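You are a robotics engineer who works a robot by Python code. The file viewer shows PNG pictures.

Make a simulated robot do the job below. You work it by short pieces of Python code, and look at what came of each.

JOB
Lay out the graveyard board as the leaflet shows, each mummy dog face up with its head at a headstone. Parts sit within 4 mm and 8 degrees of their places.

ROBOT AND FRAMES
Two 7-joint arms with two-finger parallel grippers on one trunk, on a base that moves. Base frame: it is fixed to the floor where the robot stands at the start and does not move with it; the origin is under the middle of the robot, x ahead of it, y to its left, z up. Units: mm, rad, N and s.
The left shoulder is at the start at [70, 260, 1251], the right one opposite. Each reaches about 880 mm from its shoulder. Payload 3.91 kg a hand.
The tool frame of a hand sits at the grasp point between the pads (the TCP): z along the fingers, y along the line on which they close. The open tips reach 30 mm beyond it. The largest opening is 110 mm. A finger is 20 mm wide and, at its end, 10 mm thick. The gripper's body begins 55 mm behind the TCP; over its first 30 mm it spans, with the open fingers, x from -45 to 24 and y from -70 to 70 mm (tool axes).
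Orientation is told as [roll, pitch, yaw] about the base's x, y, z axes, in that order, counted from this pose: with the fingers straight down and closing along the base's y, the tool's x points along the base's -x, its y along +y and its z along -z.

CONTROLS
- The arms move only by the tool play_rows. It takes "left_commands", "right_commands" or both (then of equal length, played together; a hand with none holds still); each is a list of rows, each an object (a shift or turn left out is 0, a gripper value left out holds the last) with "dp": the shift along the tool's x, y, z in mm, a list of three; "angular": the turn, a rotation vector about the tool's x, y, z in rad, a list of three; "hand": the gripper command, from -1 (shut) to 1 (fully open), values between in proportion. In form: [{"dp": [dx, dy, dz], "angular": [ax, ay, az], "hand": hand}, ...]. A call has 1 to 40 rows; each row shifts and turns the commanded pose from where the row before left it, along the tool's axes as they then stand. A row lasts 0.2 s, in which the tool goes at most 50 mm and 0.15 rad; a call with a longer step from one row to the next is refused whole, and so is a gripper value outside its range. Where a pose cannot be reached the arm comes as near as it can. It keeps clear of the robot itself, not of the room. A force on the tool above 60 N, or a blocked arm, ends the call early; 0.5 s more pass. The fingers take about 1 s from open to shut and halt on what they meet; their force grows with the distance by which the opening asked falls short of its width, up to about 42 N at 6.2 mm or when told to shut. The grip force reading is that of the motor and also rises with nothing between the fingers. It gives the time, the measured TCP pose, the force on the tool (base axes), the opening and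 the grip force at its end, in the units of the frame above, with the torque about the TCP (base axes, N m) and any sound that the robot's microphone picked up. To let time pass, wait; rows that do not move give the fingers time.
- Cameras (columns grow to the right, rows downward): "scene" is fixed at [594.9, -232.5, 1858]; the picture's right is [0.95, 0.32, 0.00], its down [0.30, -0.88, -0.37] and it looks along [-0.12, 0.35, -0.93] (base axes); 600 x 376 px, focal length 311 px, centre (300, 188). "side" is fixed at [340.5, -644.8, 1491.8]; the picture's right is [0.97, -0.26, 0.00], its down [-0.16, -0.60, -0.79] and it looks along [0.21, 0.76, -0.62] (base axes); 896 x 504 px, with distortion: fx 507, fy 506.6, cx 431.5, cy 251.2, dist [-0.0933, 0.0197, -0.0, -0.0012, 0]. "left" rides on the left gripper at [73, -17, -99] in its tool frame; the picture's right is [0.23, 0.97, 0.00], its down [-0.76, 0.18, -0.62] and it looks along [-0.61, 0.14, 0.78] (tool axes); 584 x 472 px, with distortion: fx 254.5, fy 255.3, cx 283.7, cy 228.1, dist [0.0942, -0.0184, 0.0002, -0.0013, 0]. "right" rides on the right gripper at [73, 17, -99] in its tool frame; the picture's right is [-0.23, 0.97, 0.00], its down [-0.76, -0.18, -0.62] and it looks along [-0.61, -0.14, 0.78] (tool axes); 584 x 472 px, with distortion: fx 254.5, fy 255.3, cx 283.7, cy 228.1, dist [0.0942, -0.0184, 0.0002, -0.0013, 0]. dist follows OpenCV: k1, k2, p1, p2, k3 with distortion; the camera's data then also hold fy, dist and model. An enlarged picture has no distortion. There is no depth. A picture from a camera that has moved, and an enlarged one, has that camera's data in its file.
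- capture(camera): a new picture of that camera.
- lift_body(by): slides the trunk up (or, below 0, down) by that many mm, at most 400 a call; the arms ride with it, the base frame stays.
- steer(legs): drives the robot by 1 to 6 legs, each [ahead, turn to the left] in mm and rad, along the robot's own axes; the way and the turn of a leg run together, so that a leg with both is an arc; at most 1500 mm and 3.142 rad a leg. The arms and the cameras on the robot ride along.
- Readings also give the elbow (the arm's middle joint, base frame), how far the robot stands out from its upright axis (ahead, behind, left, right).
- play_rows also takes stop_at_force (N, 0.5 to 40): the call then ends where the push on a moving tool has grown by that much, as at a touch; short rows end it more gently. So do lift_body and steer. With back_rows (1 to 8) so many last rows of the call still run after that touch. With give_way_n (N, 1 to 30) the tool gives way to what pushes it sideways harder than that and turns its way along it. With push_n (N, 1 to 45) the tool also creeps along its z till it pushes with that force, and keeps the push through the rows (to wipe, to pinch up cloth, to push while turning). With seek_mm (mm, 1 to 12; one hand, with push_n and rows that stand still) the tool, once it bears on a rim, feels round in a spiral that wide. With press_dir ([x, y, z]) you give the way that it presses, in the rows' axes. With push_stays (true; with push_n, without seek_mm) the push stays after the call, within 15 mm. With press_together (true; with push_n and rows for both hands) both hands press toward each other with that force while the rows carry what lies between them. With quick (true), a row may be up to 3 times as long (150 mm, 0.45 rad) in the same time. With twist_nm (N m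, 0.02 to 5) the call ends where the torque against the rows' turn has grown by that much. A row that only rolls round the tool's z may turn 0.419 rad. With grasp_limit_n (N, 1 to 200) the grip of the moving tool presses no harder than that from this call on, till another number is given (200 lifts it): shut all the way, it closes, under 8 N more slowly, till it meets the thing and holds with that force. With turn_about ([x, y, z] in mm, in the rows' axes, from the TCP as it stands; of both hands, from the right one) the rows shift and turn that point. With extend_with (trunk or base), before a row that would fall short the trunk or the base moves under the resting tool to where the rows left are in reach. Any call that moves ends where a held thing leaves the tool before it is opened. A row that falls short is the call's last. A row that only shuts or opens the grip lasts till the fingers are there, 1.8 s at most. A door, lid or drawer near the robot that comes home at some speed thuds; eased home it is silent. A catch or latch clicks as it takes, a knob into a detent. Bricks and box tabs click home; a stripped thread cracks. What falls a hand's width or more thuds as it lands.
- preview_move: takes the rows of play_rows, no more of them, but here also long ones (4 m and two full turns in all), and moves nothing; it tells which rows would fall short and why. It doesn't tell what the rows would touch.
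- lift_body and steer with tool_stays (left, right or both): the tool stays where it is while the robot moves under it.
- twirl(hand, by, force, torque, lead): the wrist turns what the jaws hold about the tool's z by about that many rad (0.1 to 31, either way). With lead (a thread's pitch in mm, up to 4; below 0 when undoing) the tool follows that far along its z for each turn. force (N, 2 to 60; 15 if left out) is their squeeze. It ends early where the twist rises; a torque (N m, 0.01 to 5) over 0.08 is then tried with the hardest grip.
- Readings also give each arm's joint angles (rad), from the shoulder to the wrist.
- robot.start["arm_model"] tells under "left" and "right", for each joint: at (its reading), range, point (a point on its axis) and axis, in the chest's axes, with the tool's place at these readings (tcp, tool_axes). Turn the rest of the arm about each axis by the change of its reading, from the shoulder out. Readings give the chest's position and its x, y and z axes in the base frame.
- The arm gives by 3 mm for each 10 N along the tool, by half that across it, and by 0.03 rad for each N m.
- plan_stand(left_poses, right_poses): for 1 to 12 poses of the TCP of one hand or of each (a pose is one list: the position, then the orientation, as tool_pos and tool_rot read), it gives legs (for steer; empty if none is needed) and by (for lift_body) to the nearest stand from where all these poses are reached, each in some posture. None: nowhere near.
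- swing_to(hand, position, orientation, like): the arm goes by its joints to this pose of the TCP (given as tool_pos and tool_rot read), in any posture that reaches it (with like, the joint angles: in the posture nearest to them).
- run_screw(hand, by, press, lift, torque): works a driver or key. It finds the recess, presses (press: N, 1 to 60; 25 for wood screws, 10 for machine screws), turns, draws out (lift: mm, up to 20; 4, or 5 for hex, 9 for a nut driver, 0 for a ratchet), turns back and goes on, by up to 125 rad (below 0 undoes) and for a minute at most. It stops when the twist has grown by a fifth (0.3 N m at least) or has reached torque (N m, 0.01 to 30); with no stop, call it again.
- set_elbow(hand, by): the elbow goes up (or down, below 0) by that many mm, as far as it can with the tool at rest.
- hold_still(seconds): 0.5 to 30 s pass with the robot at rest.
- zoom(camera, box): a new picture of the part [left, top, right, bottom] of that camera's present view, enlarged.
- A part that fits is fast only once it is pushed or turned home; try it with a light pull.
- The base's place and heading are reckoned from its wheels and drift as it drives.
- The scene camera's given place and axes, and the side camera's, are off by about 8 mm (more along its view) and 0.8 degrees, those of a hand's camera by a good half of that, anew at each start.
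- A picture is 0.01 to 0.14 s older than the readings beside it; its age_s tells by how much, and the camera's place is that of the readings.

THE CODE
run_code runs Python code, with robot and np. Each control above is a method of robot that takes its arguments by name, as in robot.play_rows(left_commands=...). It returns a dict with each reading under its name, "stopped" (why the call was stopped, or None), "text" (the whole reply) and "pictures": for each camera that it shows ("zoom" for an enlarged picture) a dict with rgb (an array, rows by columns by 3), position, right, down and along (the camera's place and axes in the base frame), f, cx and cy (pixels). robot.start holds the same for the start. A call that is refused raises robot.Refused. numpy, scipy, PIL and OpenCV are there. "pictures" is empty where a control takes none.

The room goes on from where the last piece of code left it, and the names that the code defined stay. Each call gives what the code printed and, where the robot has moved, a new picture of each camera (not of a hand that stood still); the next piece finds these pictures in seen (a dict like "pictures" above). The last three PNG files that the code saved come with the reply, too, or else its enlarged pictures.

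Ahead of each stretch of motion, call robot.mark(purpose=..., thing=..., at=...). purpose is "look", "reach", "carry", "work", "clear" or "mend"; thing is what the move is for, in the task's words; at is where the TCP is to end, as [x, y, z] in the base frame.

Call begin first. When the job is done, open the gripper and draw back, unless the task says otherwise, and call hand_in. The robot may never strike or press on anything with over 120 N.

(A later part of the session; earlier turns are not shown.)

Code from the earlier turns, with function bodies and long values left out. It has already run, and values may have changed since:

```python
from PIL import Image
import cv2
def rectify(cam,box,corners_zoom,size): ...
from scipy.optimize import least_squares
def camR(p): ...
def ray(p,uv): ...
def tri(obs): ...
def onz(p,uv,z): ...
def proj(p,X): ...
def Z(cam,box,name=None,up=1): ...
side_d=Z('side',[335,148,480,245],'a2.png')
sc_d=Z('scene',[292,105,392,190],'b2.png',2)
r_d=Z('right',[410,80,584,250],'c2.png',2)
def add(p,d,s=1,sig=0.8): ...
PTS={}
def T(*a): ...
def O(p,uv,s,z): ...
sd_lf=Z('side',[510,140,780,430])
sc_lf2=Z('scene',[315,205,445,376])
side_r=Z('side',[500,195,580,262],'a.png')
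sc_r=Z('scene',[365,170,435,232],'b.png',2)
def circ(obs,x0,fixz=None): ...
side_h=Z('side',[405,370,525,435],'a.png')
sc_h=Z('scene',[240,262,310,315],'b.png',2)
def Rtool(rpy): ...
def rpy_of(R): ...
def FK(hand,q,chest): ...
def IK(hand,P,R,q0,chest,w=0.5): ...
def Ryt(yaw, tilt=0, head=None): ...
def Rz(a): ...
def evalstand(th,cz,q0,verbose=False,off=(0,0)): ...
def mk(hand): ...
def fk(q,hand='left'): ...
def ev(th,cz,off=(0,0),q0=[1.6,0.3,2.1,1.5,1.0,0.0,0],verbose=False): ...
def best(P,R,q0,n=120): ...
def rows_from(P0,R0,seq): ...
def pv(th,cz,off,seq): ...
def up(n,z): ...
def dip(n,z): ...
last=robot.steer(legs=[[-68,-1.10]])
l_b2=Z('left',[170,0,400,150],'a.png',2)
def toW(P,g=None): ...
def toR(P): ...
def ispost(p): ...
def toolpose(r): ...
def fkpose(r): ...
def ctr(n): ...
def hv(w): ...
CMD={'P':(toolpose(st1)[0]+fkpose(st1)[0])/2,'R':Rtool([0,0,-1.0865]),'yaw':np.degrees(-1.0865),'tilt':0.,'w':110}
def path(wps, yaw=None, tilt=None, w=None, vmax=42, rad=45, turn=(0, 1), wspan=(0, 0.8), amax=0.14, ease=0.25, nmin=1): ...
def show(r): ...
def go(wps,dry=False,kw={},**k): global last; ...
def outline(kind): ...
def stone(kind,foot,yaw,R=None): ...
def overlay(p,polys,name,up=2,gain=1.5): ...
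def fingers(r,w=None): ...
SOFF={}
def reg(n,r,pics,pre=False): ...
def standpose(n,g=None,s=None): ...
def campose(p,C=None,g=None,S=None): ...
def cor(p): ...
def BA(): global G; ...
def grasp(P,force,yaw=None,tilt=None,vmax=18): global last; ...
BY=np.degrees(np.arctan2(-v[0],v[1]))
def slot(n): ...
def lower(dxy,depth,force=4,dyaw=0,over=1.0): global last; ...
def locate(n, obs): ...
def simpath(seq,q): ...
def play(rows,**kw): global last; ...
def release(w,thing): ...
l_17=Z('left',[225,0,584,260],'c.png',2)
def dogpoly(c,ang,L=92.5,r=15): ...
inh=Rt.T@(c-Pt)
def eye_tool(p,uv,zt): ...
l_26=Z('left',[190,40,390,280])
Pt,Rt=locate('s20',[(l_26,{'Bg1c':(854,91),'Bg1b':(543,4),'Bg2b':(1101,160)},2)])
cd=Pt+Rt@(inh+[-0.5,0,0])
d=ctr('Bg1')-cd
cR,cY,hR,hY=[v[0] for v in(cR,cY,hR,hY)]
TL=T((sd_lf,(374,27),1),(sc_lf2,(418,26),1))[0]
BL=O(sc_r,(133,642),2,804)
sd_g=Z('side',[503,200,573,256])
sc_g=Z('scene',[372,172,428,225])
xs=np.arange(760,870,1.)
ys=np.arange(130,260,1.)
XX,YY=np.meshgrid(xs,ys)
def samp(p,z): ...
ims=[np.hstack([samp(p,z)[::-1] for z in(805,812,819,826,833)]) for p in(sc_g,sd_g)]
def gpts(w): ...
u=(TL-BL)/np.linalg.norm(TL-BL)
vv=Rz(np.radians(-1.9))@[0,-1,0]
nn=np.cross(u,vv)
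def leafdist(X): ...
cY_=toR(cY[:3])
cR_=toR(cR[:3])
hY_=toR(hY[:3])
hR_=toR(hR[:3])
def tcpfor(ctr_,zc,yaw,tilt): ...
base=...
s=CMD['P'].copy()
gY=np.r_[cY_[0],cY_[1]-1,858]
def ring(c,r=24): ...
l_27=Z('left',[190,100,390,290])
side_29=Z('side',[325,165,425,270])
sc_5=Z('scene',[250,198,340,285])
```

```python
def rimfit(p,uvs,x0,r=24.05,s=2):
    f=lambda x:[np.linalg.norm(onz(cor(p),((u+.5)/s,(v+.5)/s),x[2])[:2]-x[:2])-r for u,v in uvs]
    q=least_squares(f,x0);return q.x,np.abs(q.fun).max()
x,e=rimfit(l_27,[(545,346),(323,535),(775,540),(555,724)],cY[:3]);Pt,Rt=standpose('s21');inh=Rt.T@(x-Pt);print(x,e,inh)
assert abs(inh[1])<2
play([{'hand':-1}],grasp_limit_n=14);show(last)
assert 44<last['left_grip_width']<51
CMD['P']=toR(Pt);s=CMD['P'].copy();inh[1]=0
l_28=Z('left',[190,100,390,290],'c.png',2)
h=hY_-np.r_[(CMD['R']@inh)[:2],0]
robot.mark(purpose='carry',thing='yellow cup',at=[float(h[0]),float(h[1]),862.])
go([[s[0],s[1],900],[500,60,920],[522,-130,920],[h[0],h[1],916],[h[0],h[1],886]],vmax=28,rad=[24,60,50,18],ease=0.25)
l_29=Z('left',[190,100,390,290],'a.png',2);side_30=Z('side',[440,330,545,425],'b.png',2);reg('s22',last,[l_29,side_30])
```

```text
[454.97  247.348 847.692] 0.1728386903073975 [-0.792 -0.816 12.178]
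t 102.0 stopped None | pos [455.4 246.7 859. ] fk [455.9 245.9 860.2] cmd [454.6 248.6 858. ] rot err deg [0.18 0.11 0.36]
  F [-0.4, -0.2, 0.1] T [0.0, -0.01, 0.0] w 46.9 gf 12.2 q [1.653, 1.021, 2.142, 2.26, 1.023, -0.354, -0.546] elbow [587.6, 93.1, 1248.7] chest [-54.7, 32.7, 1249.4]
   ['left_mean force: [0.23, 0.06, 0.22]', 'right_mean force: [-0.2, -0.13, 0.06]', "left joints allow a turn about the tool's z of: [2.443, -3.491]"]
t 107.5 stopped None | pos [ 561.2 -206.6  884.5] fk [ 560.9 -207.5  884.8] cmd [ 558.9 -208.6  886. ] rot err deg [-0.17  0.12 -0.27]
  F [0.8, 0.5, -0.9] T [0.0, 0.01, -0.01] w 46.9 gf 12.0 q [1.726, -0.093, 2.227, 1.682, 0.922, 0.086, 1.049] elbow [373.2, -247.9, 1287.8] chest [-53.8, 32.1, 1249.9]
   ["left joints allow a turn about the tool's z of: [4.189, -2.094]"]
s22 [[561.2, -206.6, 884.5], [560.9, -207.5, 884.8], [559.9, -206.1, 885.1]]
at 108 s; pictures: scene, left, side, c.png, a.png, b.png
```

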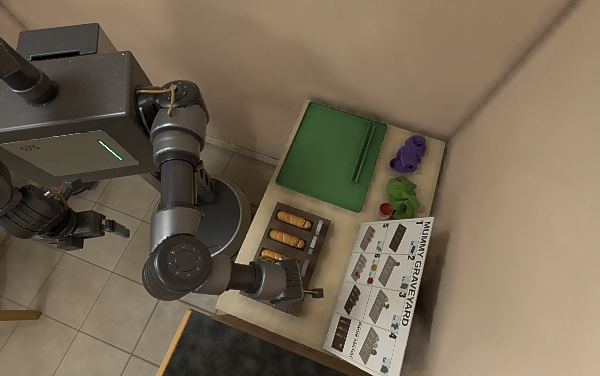

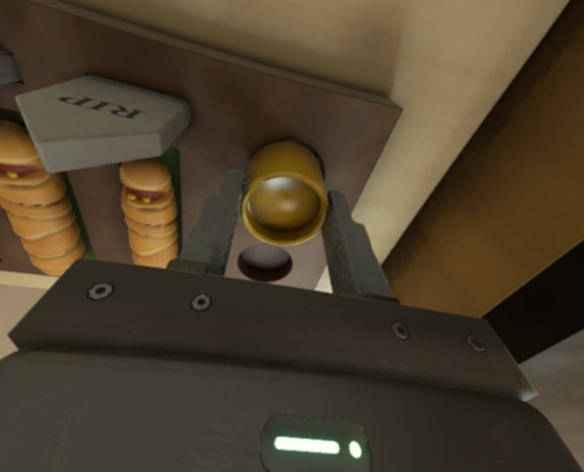

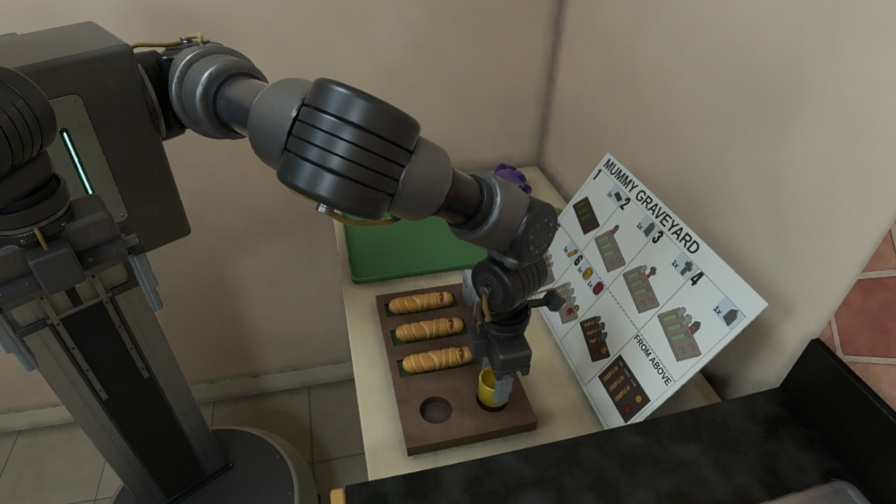

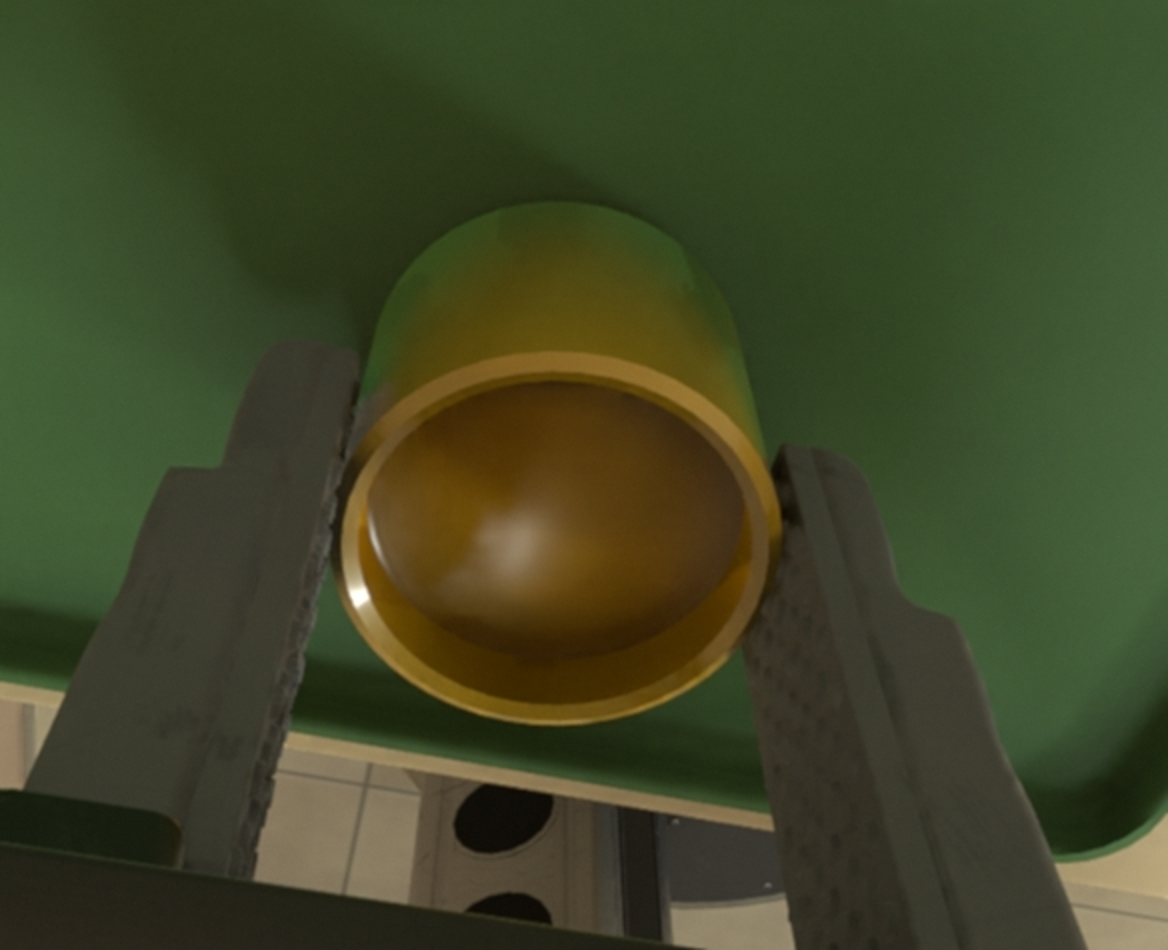

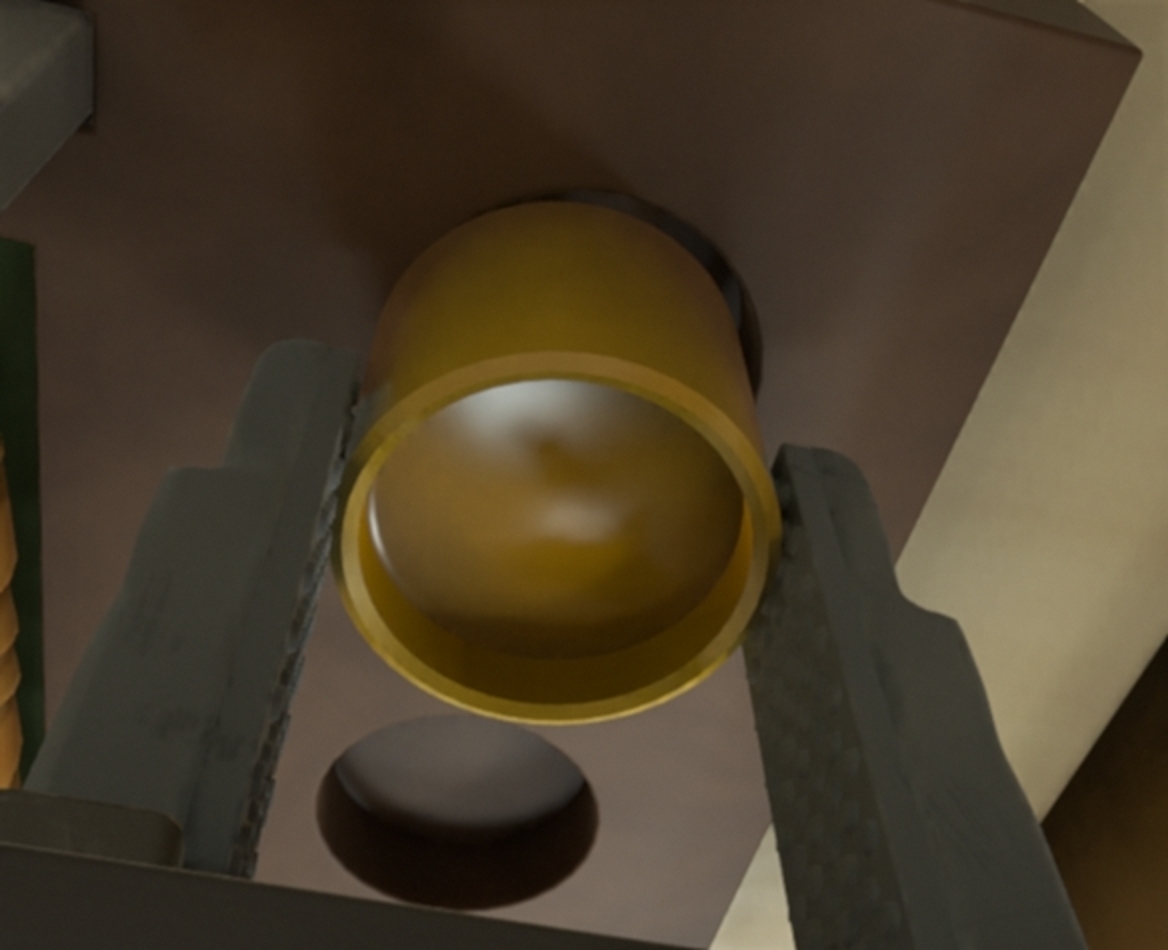

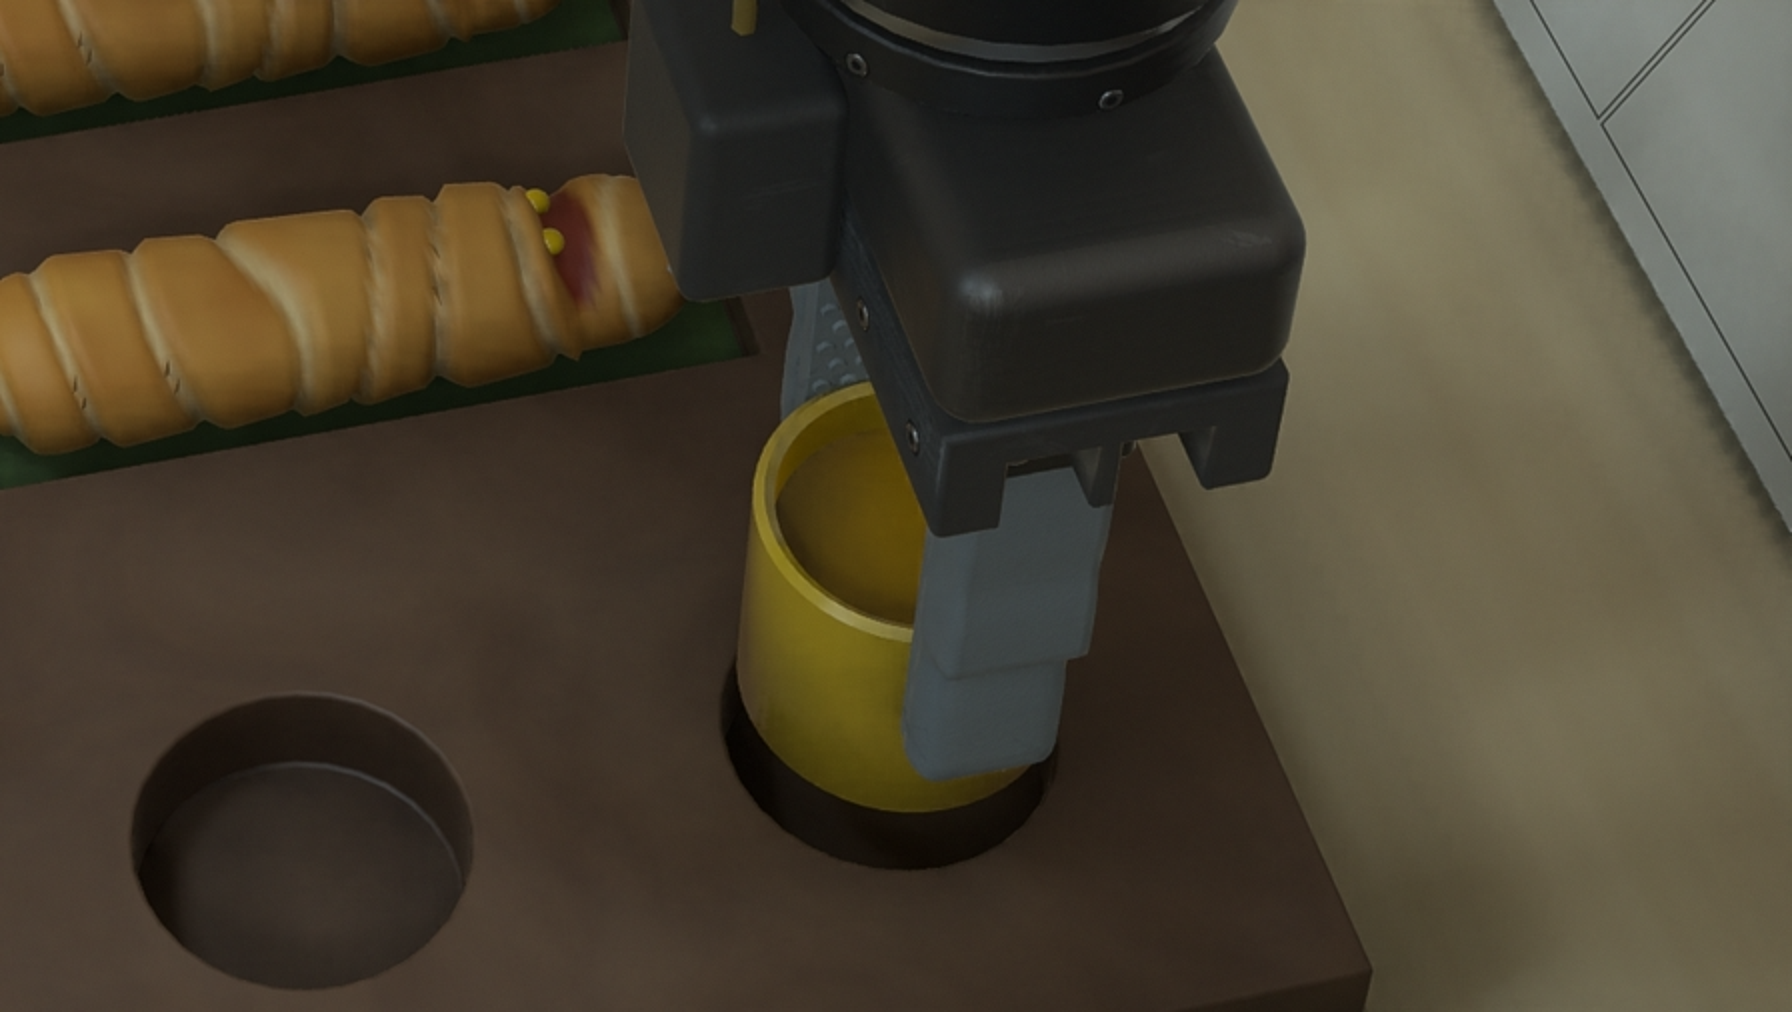

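```python
def cupfit(n,rims,bots,holes,pts,x0):
    def dist(p,uvs,c,z,r): 
        q=cor(p);return [np.linalg.norm(onz(q,((u+.5)/2,(v+.5)/2),z)[:2]-c[:2])-r for u,v in uvs]
    def f(x):
        SOFF[n]=x[5:];r=list(x[5:]/np.array([1,1,1,.001,.001,.001])*0.2)
        for p,uvs in rims: r+=dist(p,uvs,x,x[2],x[4])
        for p,uvs in bots: r+=dist(p,uvs,x,x[2]-x[3],x[4])
        for p,uvs,h in holes: r+=dist(p,uvs,h,825,25.2)
        for p,k,uv in pts: r+=list((onz(cor(p),(np.array(uv)+.5)/2,825)-PTS[k])[:2]*0.5)
        r.append((x[4]-23.9)*0.5)
        return r
    q=least_squares(f,np.r_[x0,40,23.9,np.zeros(6)],x_scale=[1]*8+[.002]*3);SOFF[n]=q.x[5:]
    print('cup',q.x[:5],'off',q.x[5:8],'res',np.abs(q.fun).max());return q.x[:5]
Pt,Rt=standpose('s22')
cu=cupfit('s22',[(l_29,[(550,347),(332,540),(781,540),(560,725)]),(side_30,[(751,505),(790,417),(850,386),(900,641),(810,601)])],
 [(l_29,[(555,201),(430,246),(680,246)]),(side_30,[(915,812),(800,777),(1000,787)])],
 [(l_29,[(595,191),(763,355),(715,243)],hY),(l_29,[(316,808),(599,815),(460,909)],hR)],[(l_29,'Bc',(1142,52))],Pt+Rt@inh)
print('offset',hY[:2]-cu[:2],'bottom',cu[2]-cu[3],'by grasp',standpose('s22')[0]+standpose('s22')[1]@inh)
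overlay(side_30,ring(cu,cu[4])+ring(cu[:3]-[0,0,cu[3]],cu[4])+ring(hY,25.1)+ring(hR,25.1)+ring(hR-[0,0,16,0],25),'a.png')
```

```text
cup [ 560.189 -206.502  871.672   39.041   23.905] off [ 0.235  1.193 -0.56 ] res 0.47848331114576936
offset [-1.789 -2.998] bottom 832.6316804109579 by grasp [ 560.405 -206.46   872.054]
at 108 s; pictures: a.png
```

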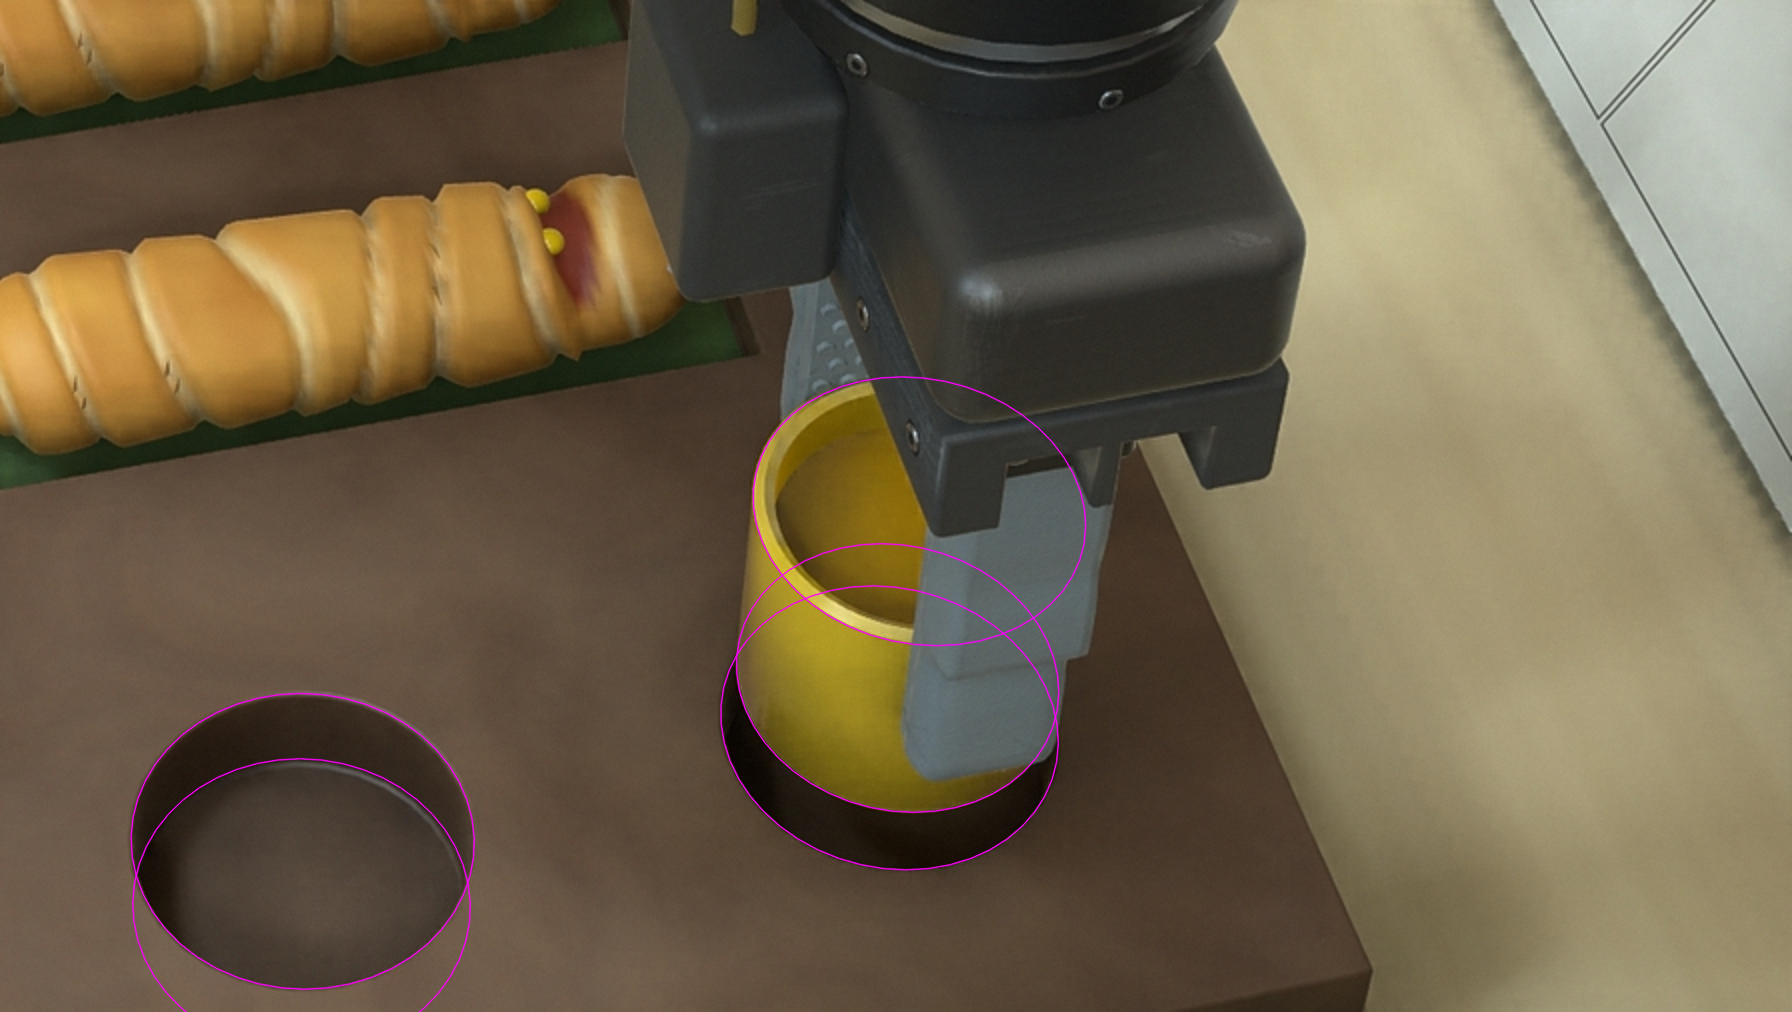

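```python
CMD['P']=toR(standpose('s22')[0])
lower(hY[:2]-cu[:2],22.5,force=3,over=1.0)
side_31=Z('side',[440,330,545,425],'b.png')
YAW,TILT=-203,18
R=Ryt(YAW,TILT);gRd=tcpfor(cR_,832,YAW,TILT);print(gRd)
s=CMD['P'].copy()
wps=[[s[0],s[1],972],[680,60,972],[gRd[0]-6,gRd[1]+8,935],gRd+[0,0,34]]
seq,_,_=path(wps,yaw=YAW,tilt=TILT,turn=(0.2,0.8),vmax=38,rad=[24,90,30],ease=0.28)
stn=np.vstack([np.vstack([np.linspace(a,b,8) for pl in stone(k,ctr(n)-[0,0,16],BY) for a,b in zip(pl[:-1],pl[1:])]) for k,n in(('round','Bs1'),('cross','Bs2'),('pt','Bs3'))])
from scipy.spatial import cKDTree
tr=cKDTree(stn)
def clear(seq,w): 
    for P,R_,_ in seq:
        X=gpts(w)@R_.T+P;print(np.round(P),round(leafdist(X)),round(tr.query(X)[0].min()))
clear(seq,64)
```

```text
t 110.0 stopped stopped in row 9 (left hand): the force on the tool changed by as much as was asked; the commanded pose now lies on the row's line, as far along as the tool got | pos [ 559.1 -209.4  863.4] fk [ 560.3 -210.9  863.8] cmd [ 559.1 -208.5  860.7] rot err deg [-0.05  0.12 -0.27]
  F [0.7, 0.0, -0.8] T [0.03, -0.02, 0.01] w 46.9 gf 12.7 q [1.682, -0.091, 2.244, 1.642, 0.902, 0.065, 1.079] elbow [375.5, -251.1, 1274.6] chest [-53.8, 32.1, 1249.8]
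   ["left joints allow a turn about the tool's z of: [4.189, -1.92]", "stopped in row 9 (left hand): the force on the tool changed by as much as was asked; the commanded pose now lies on the row's line, as far along as the tool got"]
[788.235 160.336 851.972]
[ 560. -210.  867.] 123 18
[ 560. -210.  876.] 128 19
[ 560. -210.  891.] 135 21
[ 560. -210.  912.] 146 27
[ 560. -210.  939.] 160 43
[ 564. -201.  969.] 171 54
[ 579. -168.  972.] 163 41
[ 594. -134.  972.] 153 40
[ 609. -100.  972.] 145 35
[624. -66. 972.] 136 40
[639. -32. 972.] 126 45
[655.   1. 972.] 111 54
[672.  34. 970.] 94 75
[692.  65. 965.] 74 89
[714.  94. 959.] 59 110
[738. 121. 951.] 45 134
[760. 145. 943.] 31 158
[777. 161. 931.] 25 176
[785. 164. 912.] 24 175
[787. 162. 898.] 20 169
[788. 161. 889.] 18 166
[788. 160. 886.] 18 165
at 110 s; pictures: scene, left, side, b.png
```

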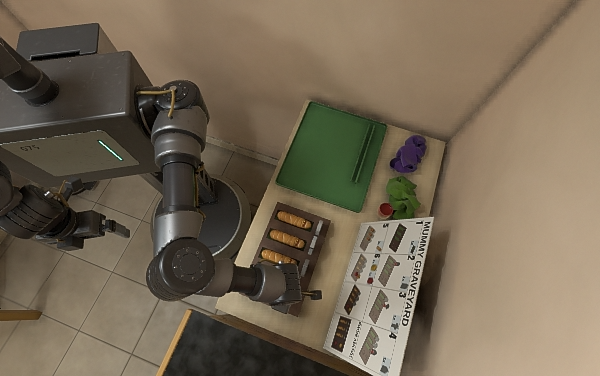

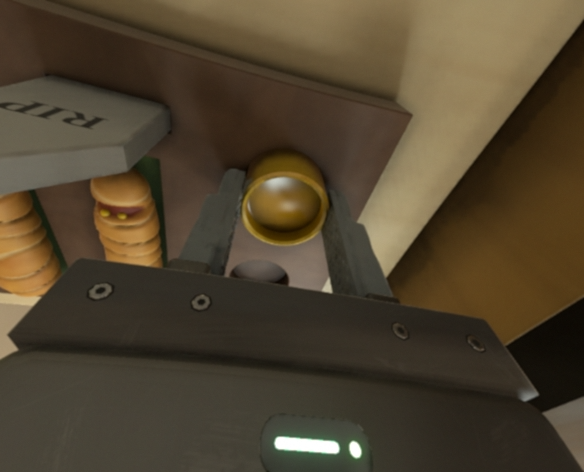

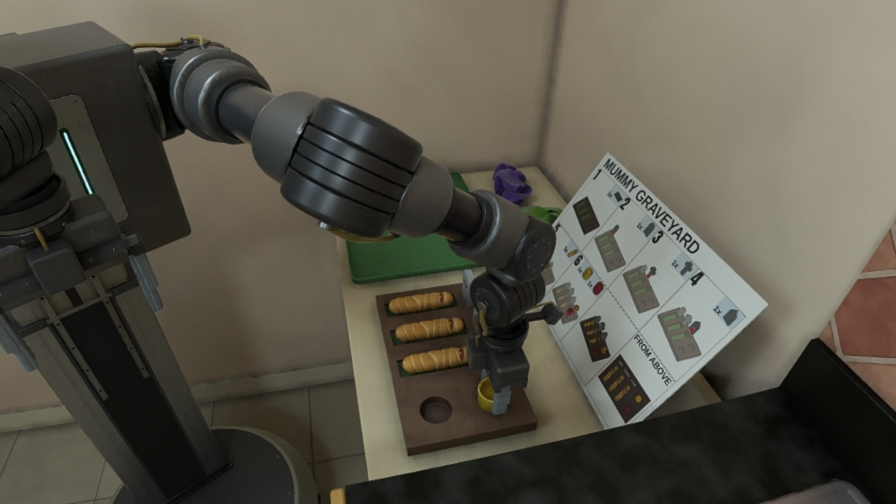

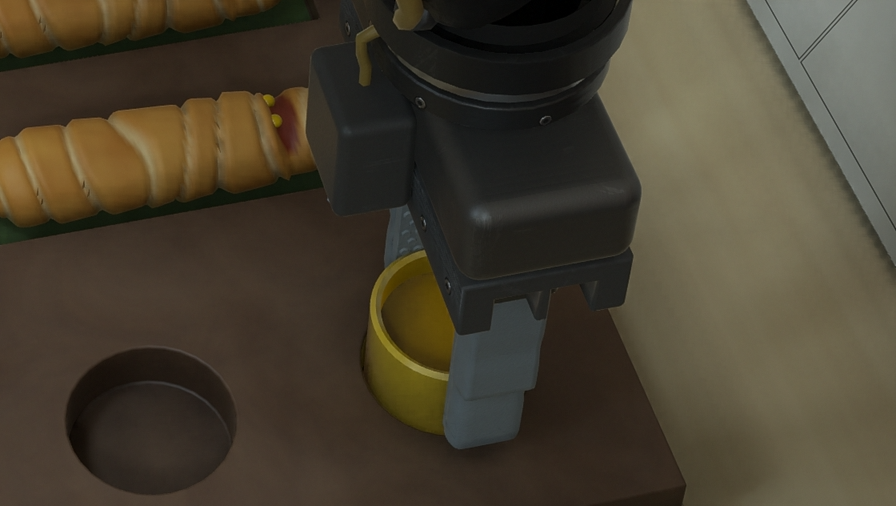

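```python
release(64,'yellow cup')
robot.mark(purpose='reach',thing='red cup',at=[float(v) for v in gRd])
wps=[[s[0],s[1],966],[668,75,966],[gRd[0]-10,gRd[1]+8,930],gRd+[0,0,32]]
go(wps,yaw=YAW,tilt=TILT,turn=(0.2,0.8),vmax=36,rad=[24,90,30],ease=0.28)
l_30=Z('left',[190,80,390,270]);side_32=Z('side',[475,140,595,265]);sc_6=Z('scene',[355,160,440,232]);reg('s23',last,[l_30,side_32,sc_6])
rr=ring(cR)+ring(cR-[0,0,40,0])
overlay(l_30,rr,'a.png');overlay(side_32,rr+fingers(last),'b.png',up=1);overlay(sc_6,rr+fingers(last),'c.png')
```

```text
released 64.3 None
t 115.9 stopped None | pos [786.4 160.8 884.3] fk [785.8 160.2 883.8] cmd [788.2 160.3 884. ] rot err deg [0.27 0.21 0.33]
  F [-0.2, 0.2, -0.5] T [0.0, 0.01, -0.01] w 64.3 gf 0.1 q [1.66, 0.862, 2.089, 1.309, 0.997, -0.108, 0.047] elbow [582.3, 30.8, 1252.1] chest [-53.9, 32.3, 1250.1]
   ["left joints allow a turn about the tool's z of: [3.316, -3.84]"]
s23 [[786.4, 160.8, 884.3], [785.8, 160.2, 883.8], [784.6, 162.0, 884.0]]
at 116 s; pictures: scene, left, side, a.png, b.png, c.png
```

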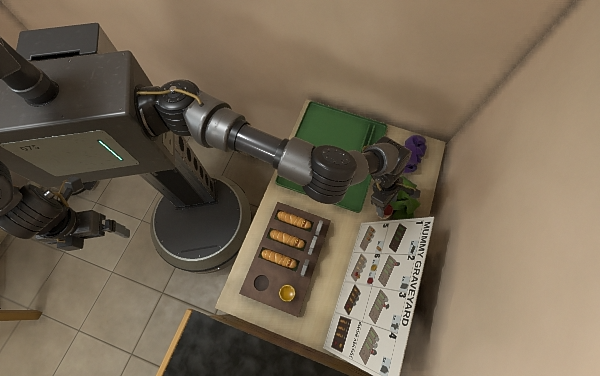

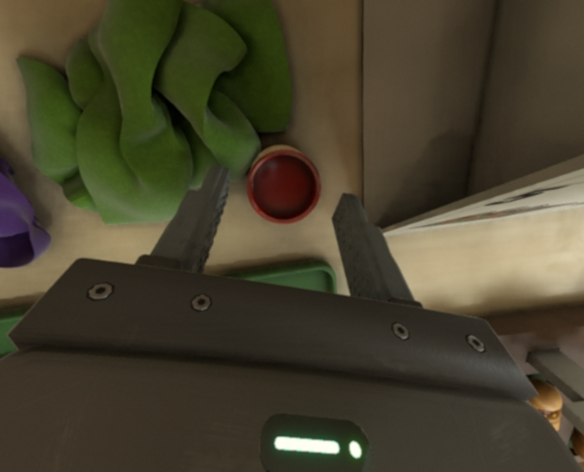

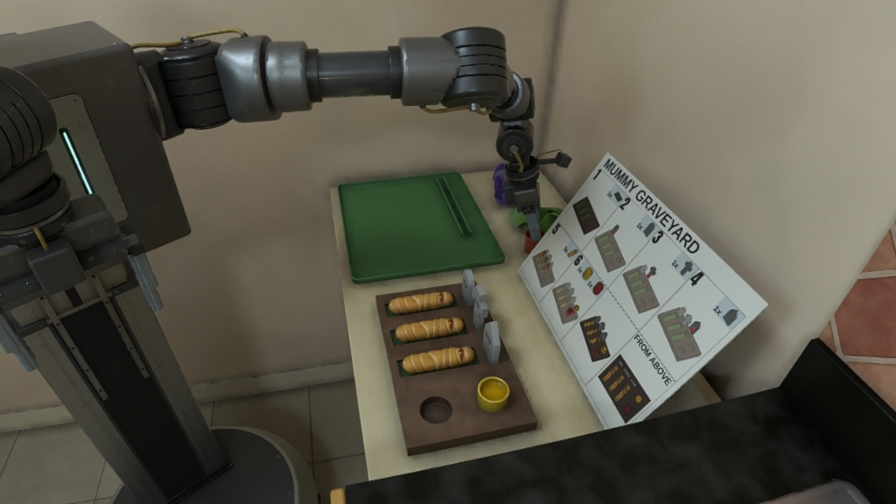

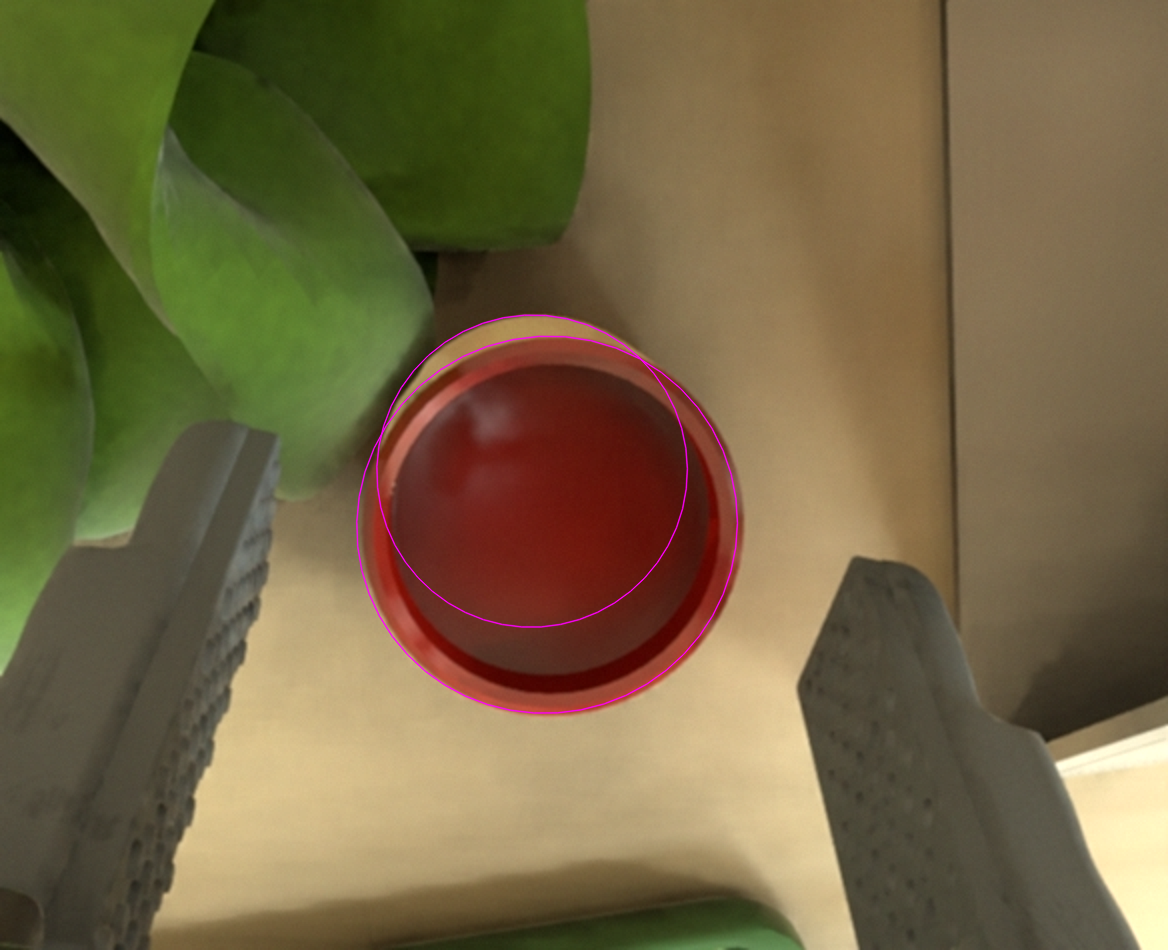

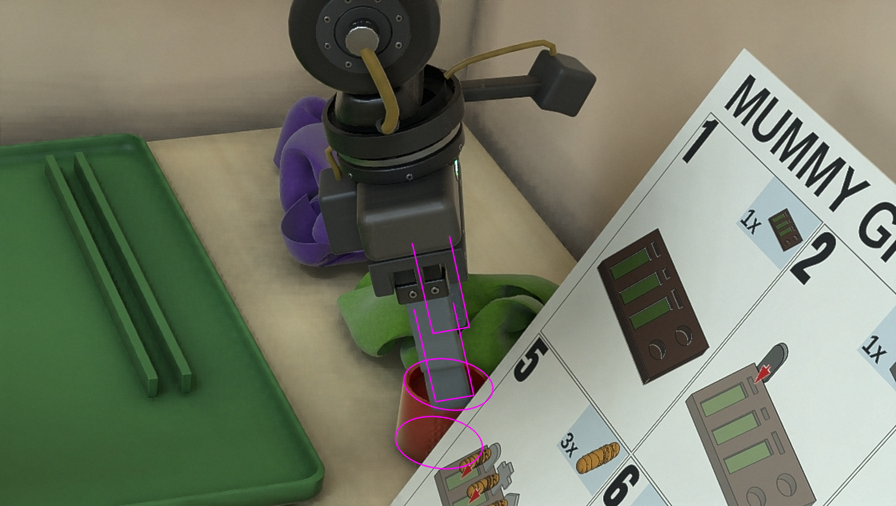

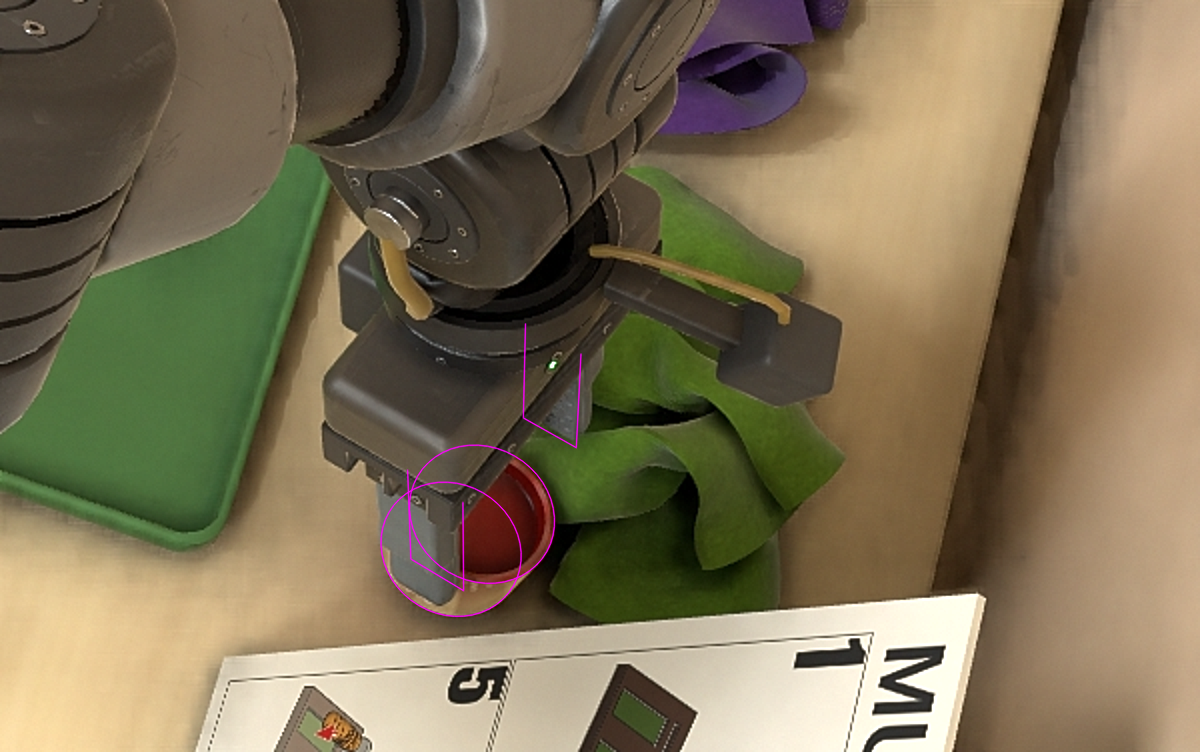

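```python
Pt,Rt=standpose('s23');CMD['P']=toR(Pt)
x,e=rimfit(l_30,[(555,337),(359,525),(744,520),(552,716)],cR[:3],r=23.9);print(x,e,cR)
grasp(gRd+[-0.2,-0.4,0.5],14,vmax=12)
l_31=Z('left',[190,100,390,290],'a.png',2);side_33=Z('side',[475,150,595,275],'b.png');reg('s24',last,[l_31,side_33])
```

```text
[795.189 155.991 843.576] 0.07924464164749523 [795.1 156.5 841.4  23.9]
t 118.7 stopped None | pos [788.8 160.9 852.2] fk [789.4 159.8 852.4] cmd [788.  159.9 852.5] rot err deg [-0.    0.14 -0.14]
  F [-0.9, 0.5, 1.4] T [0.01, -0.02, -0.01] w 46.8 gf 11.2 q [1.567, 0.89, 2.196, 1.232, 0.953, -0.119, 0.07] elbow [583.5, 46.0, 1231.4] chest [-54.0, 32.2, 1250.1]
   ['left_mean force: [0.11, -0.13, 0.22]', 'right_mean force: [0.01, -0.09, 0.02]', "left joints allow a turn about the tool's z of: [3.665, -3.84]"]
s24 [[788.8, 160.9, 852.2], [789.4, 159.8, 852.4], [787.7, 160.7, 851.6]]
at 119 s; pictures: scene, left, side, a.png, b.png
```

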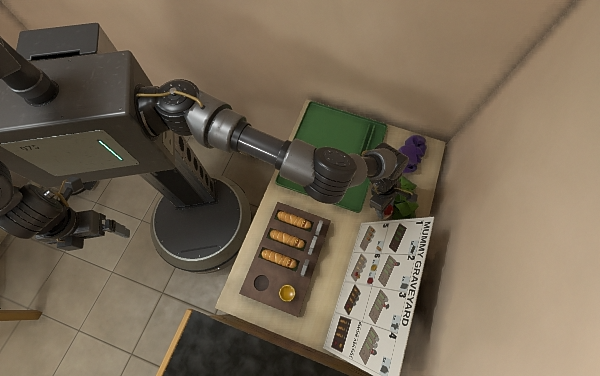

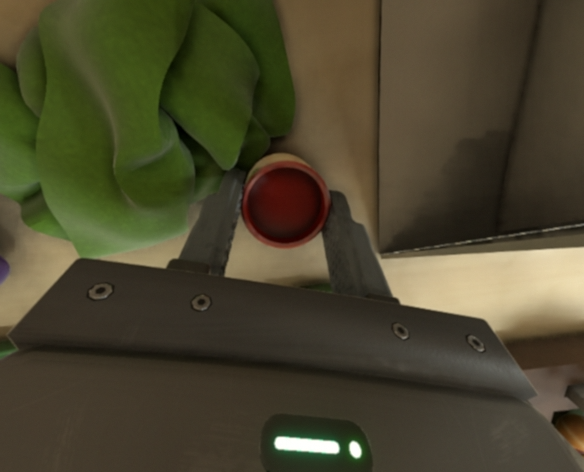

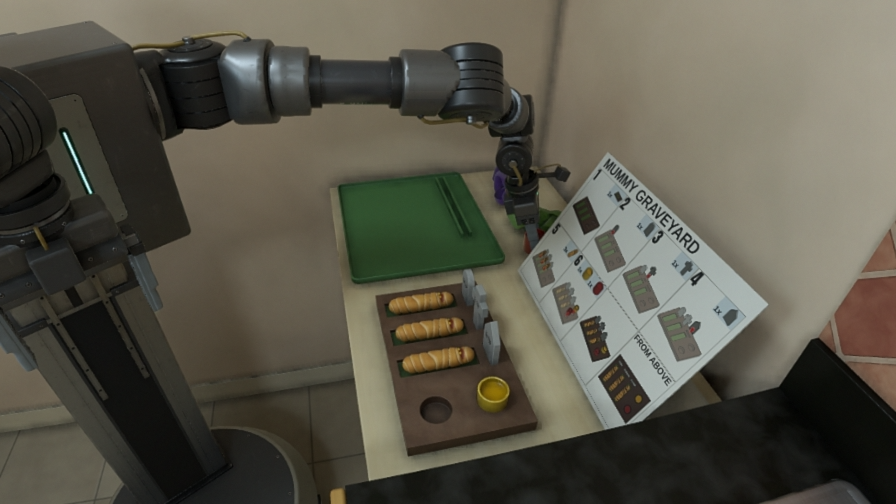

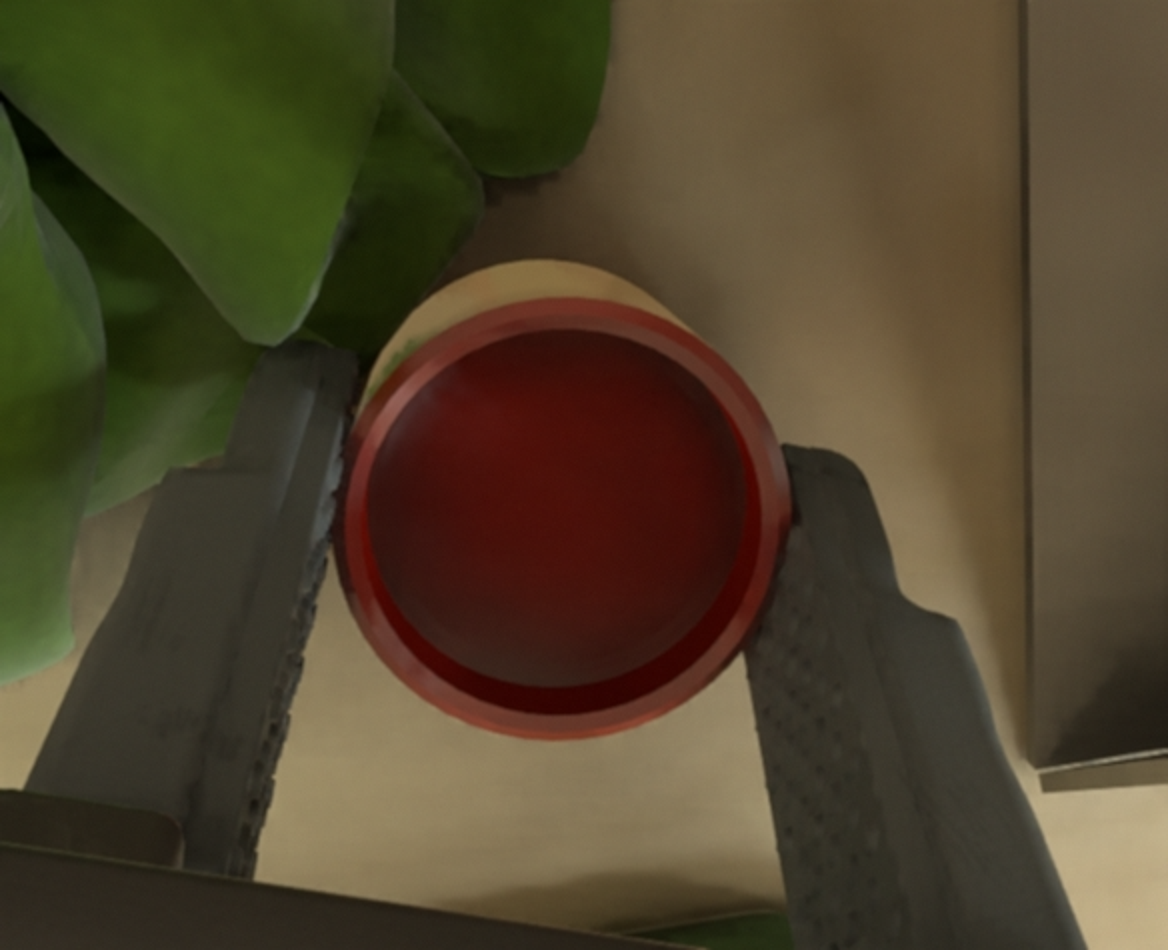

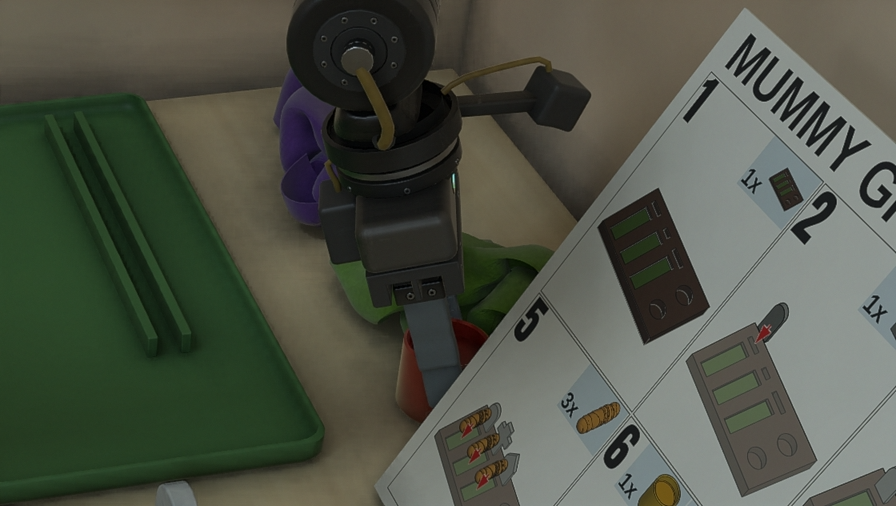

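```python
Pt,Rt=standpose('s24')
x,e=rimfit(l_31,[(565,297),(331,515),(793,515),(558,742)],cR[:3],r=23.9);inh=Rt.T@(x-Pt);print(x,e,inh)
YAW2=-225
h=hR_-np.r_[(Ryt(YAW2,TILT)@inh)[:2],0]
robot.mark(purpose='carry',thing='red cup',at=[float(h[0]),float(h[1]),861.])
s=CMD['P'].copy()
go([s+[0,0,12],s+[-10,2,42]],vmax=6,rad=[10],ease=0.2)
sc_7=Z('scene',[365,170,435,232],'a.png',2);side_34=Z('side',[500,195,580,262],'b.png')
```

```text
[795.51  156.713 843.004] 0.04025926721910267 [ 3.357 -0.11  10.634]
t 121.0 stopped None | pos [780.1 162.3 894.6] fk [780.4 161.  894.8] cmd [778.  161.9 894.5] rot err deg [-0.1   0.18 -0.18]
  F [0.7, 0.3, -1.0] T [0.04, 0.02, 0.01] w 46.8 gf 11.5 q [1.684, 0.848, 2.044, 1.351, 1.031, -0.122, 0.021] elbow [580.4, 27.0, 1262.1] chest [-53.7, 32.4, 1250.1]
   ["left joints allow a turn about the tool's z of: [3.316, -3.665]"]
at 121 s; pictures: scene, left, side, a.png, b.png
```

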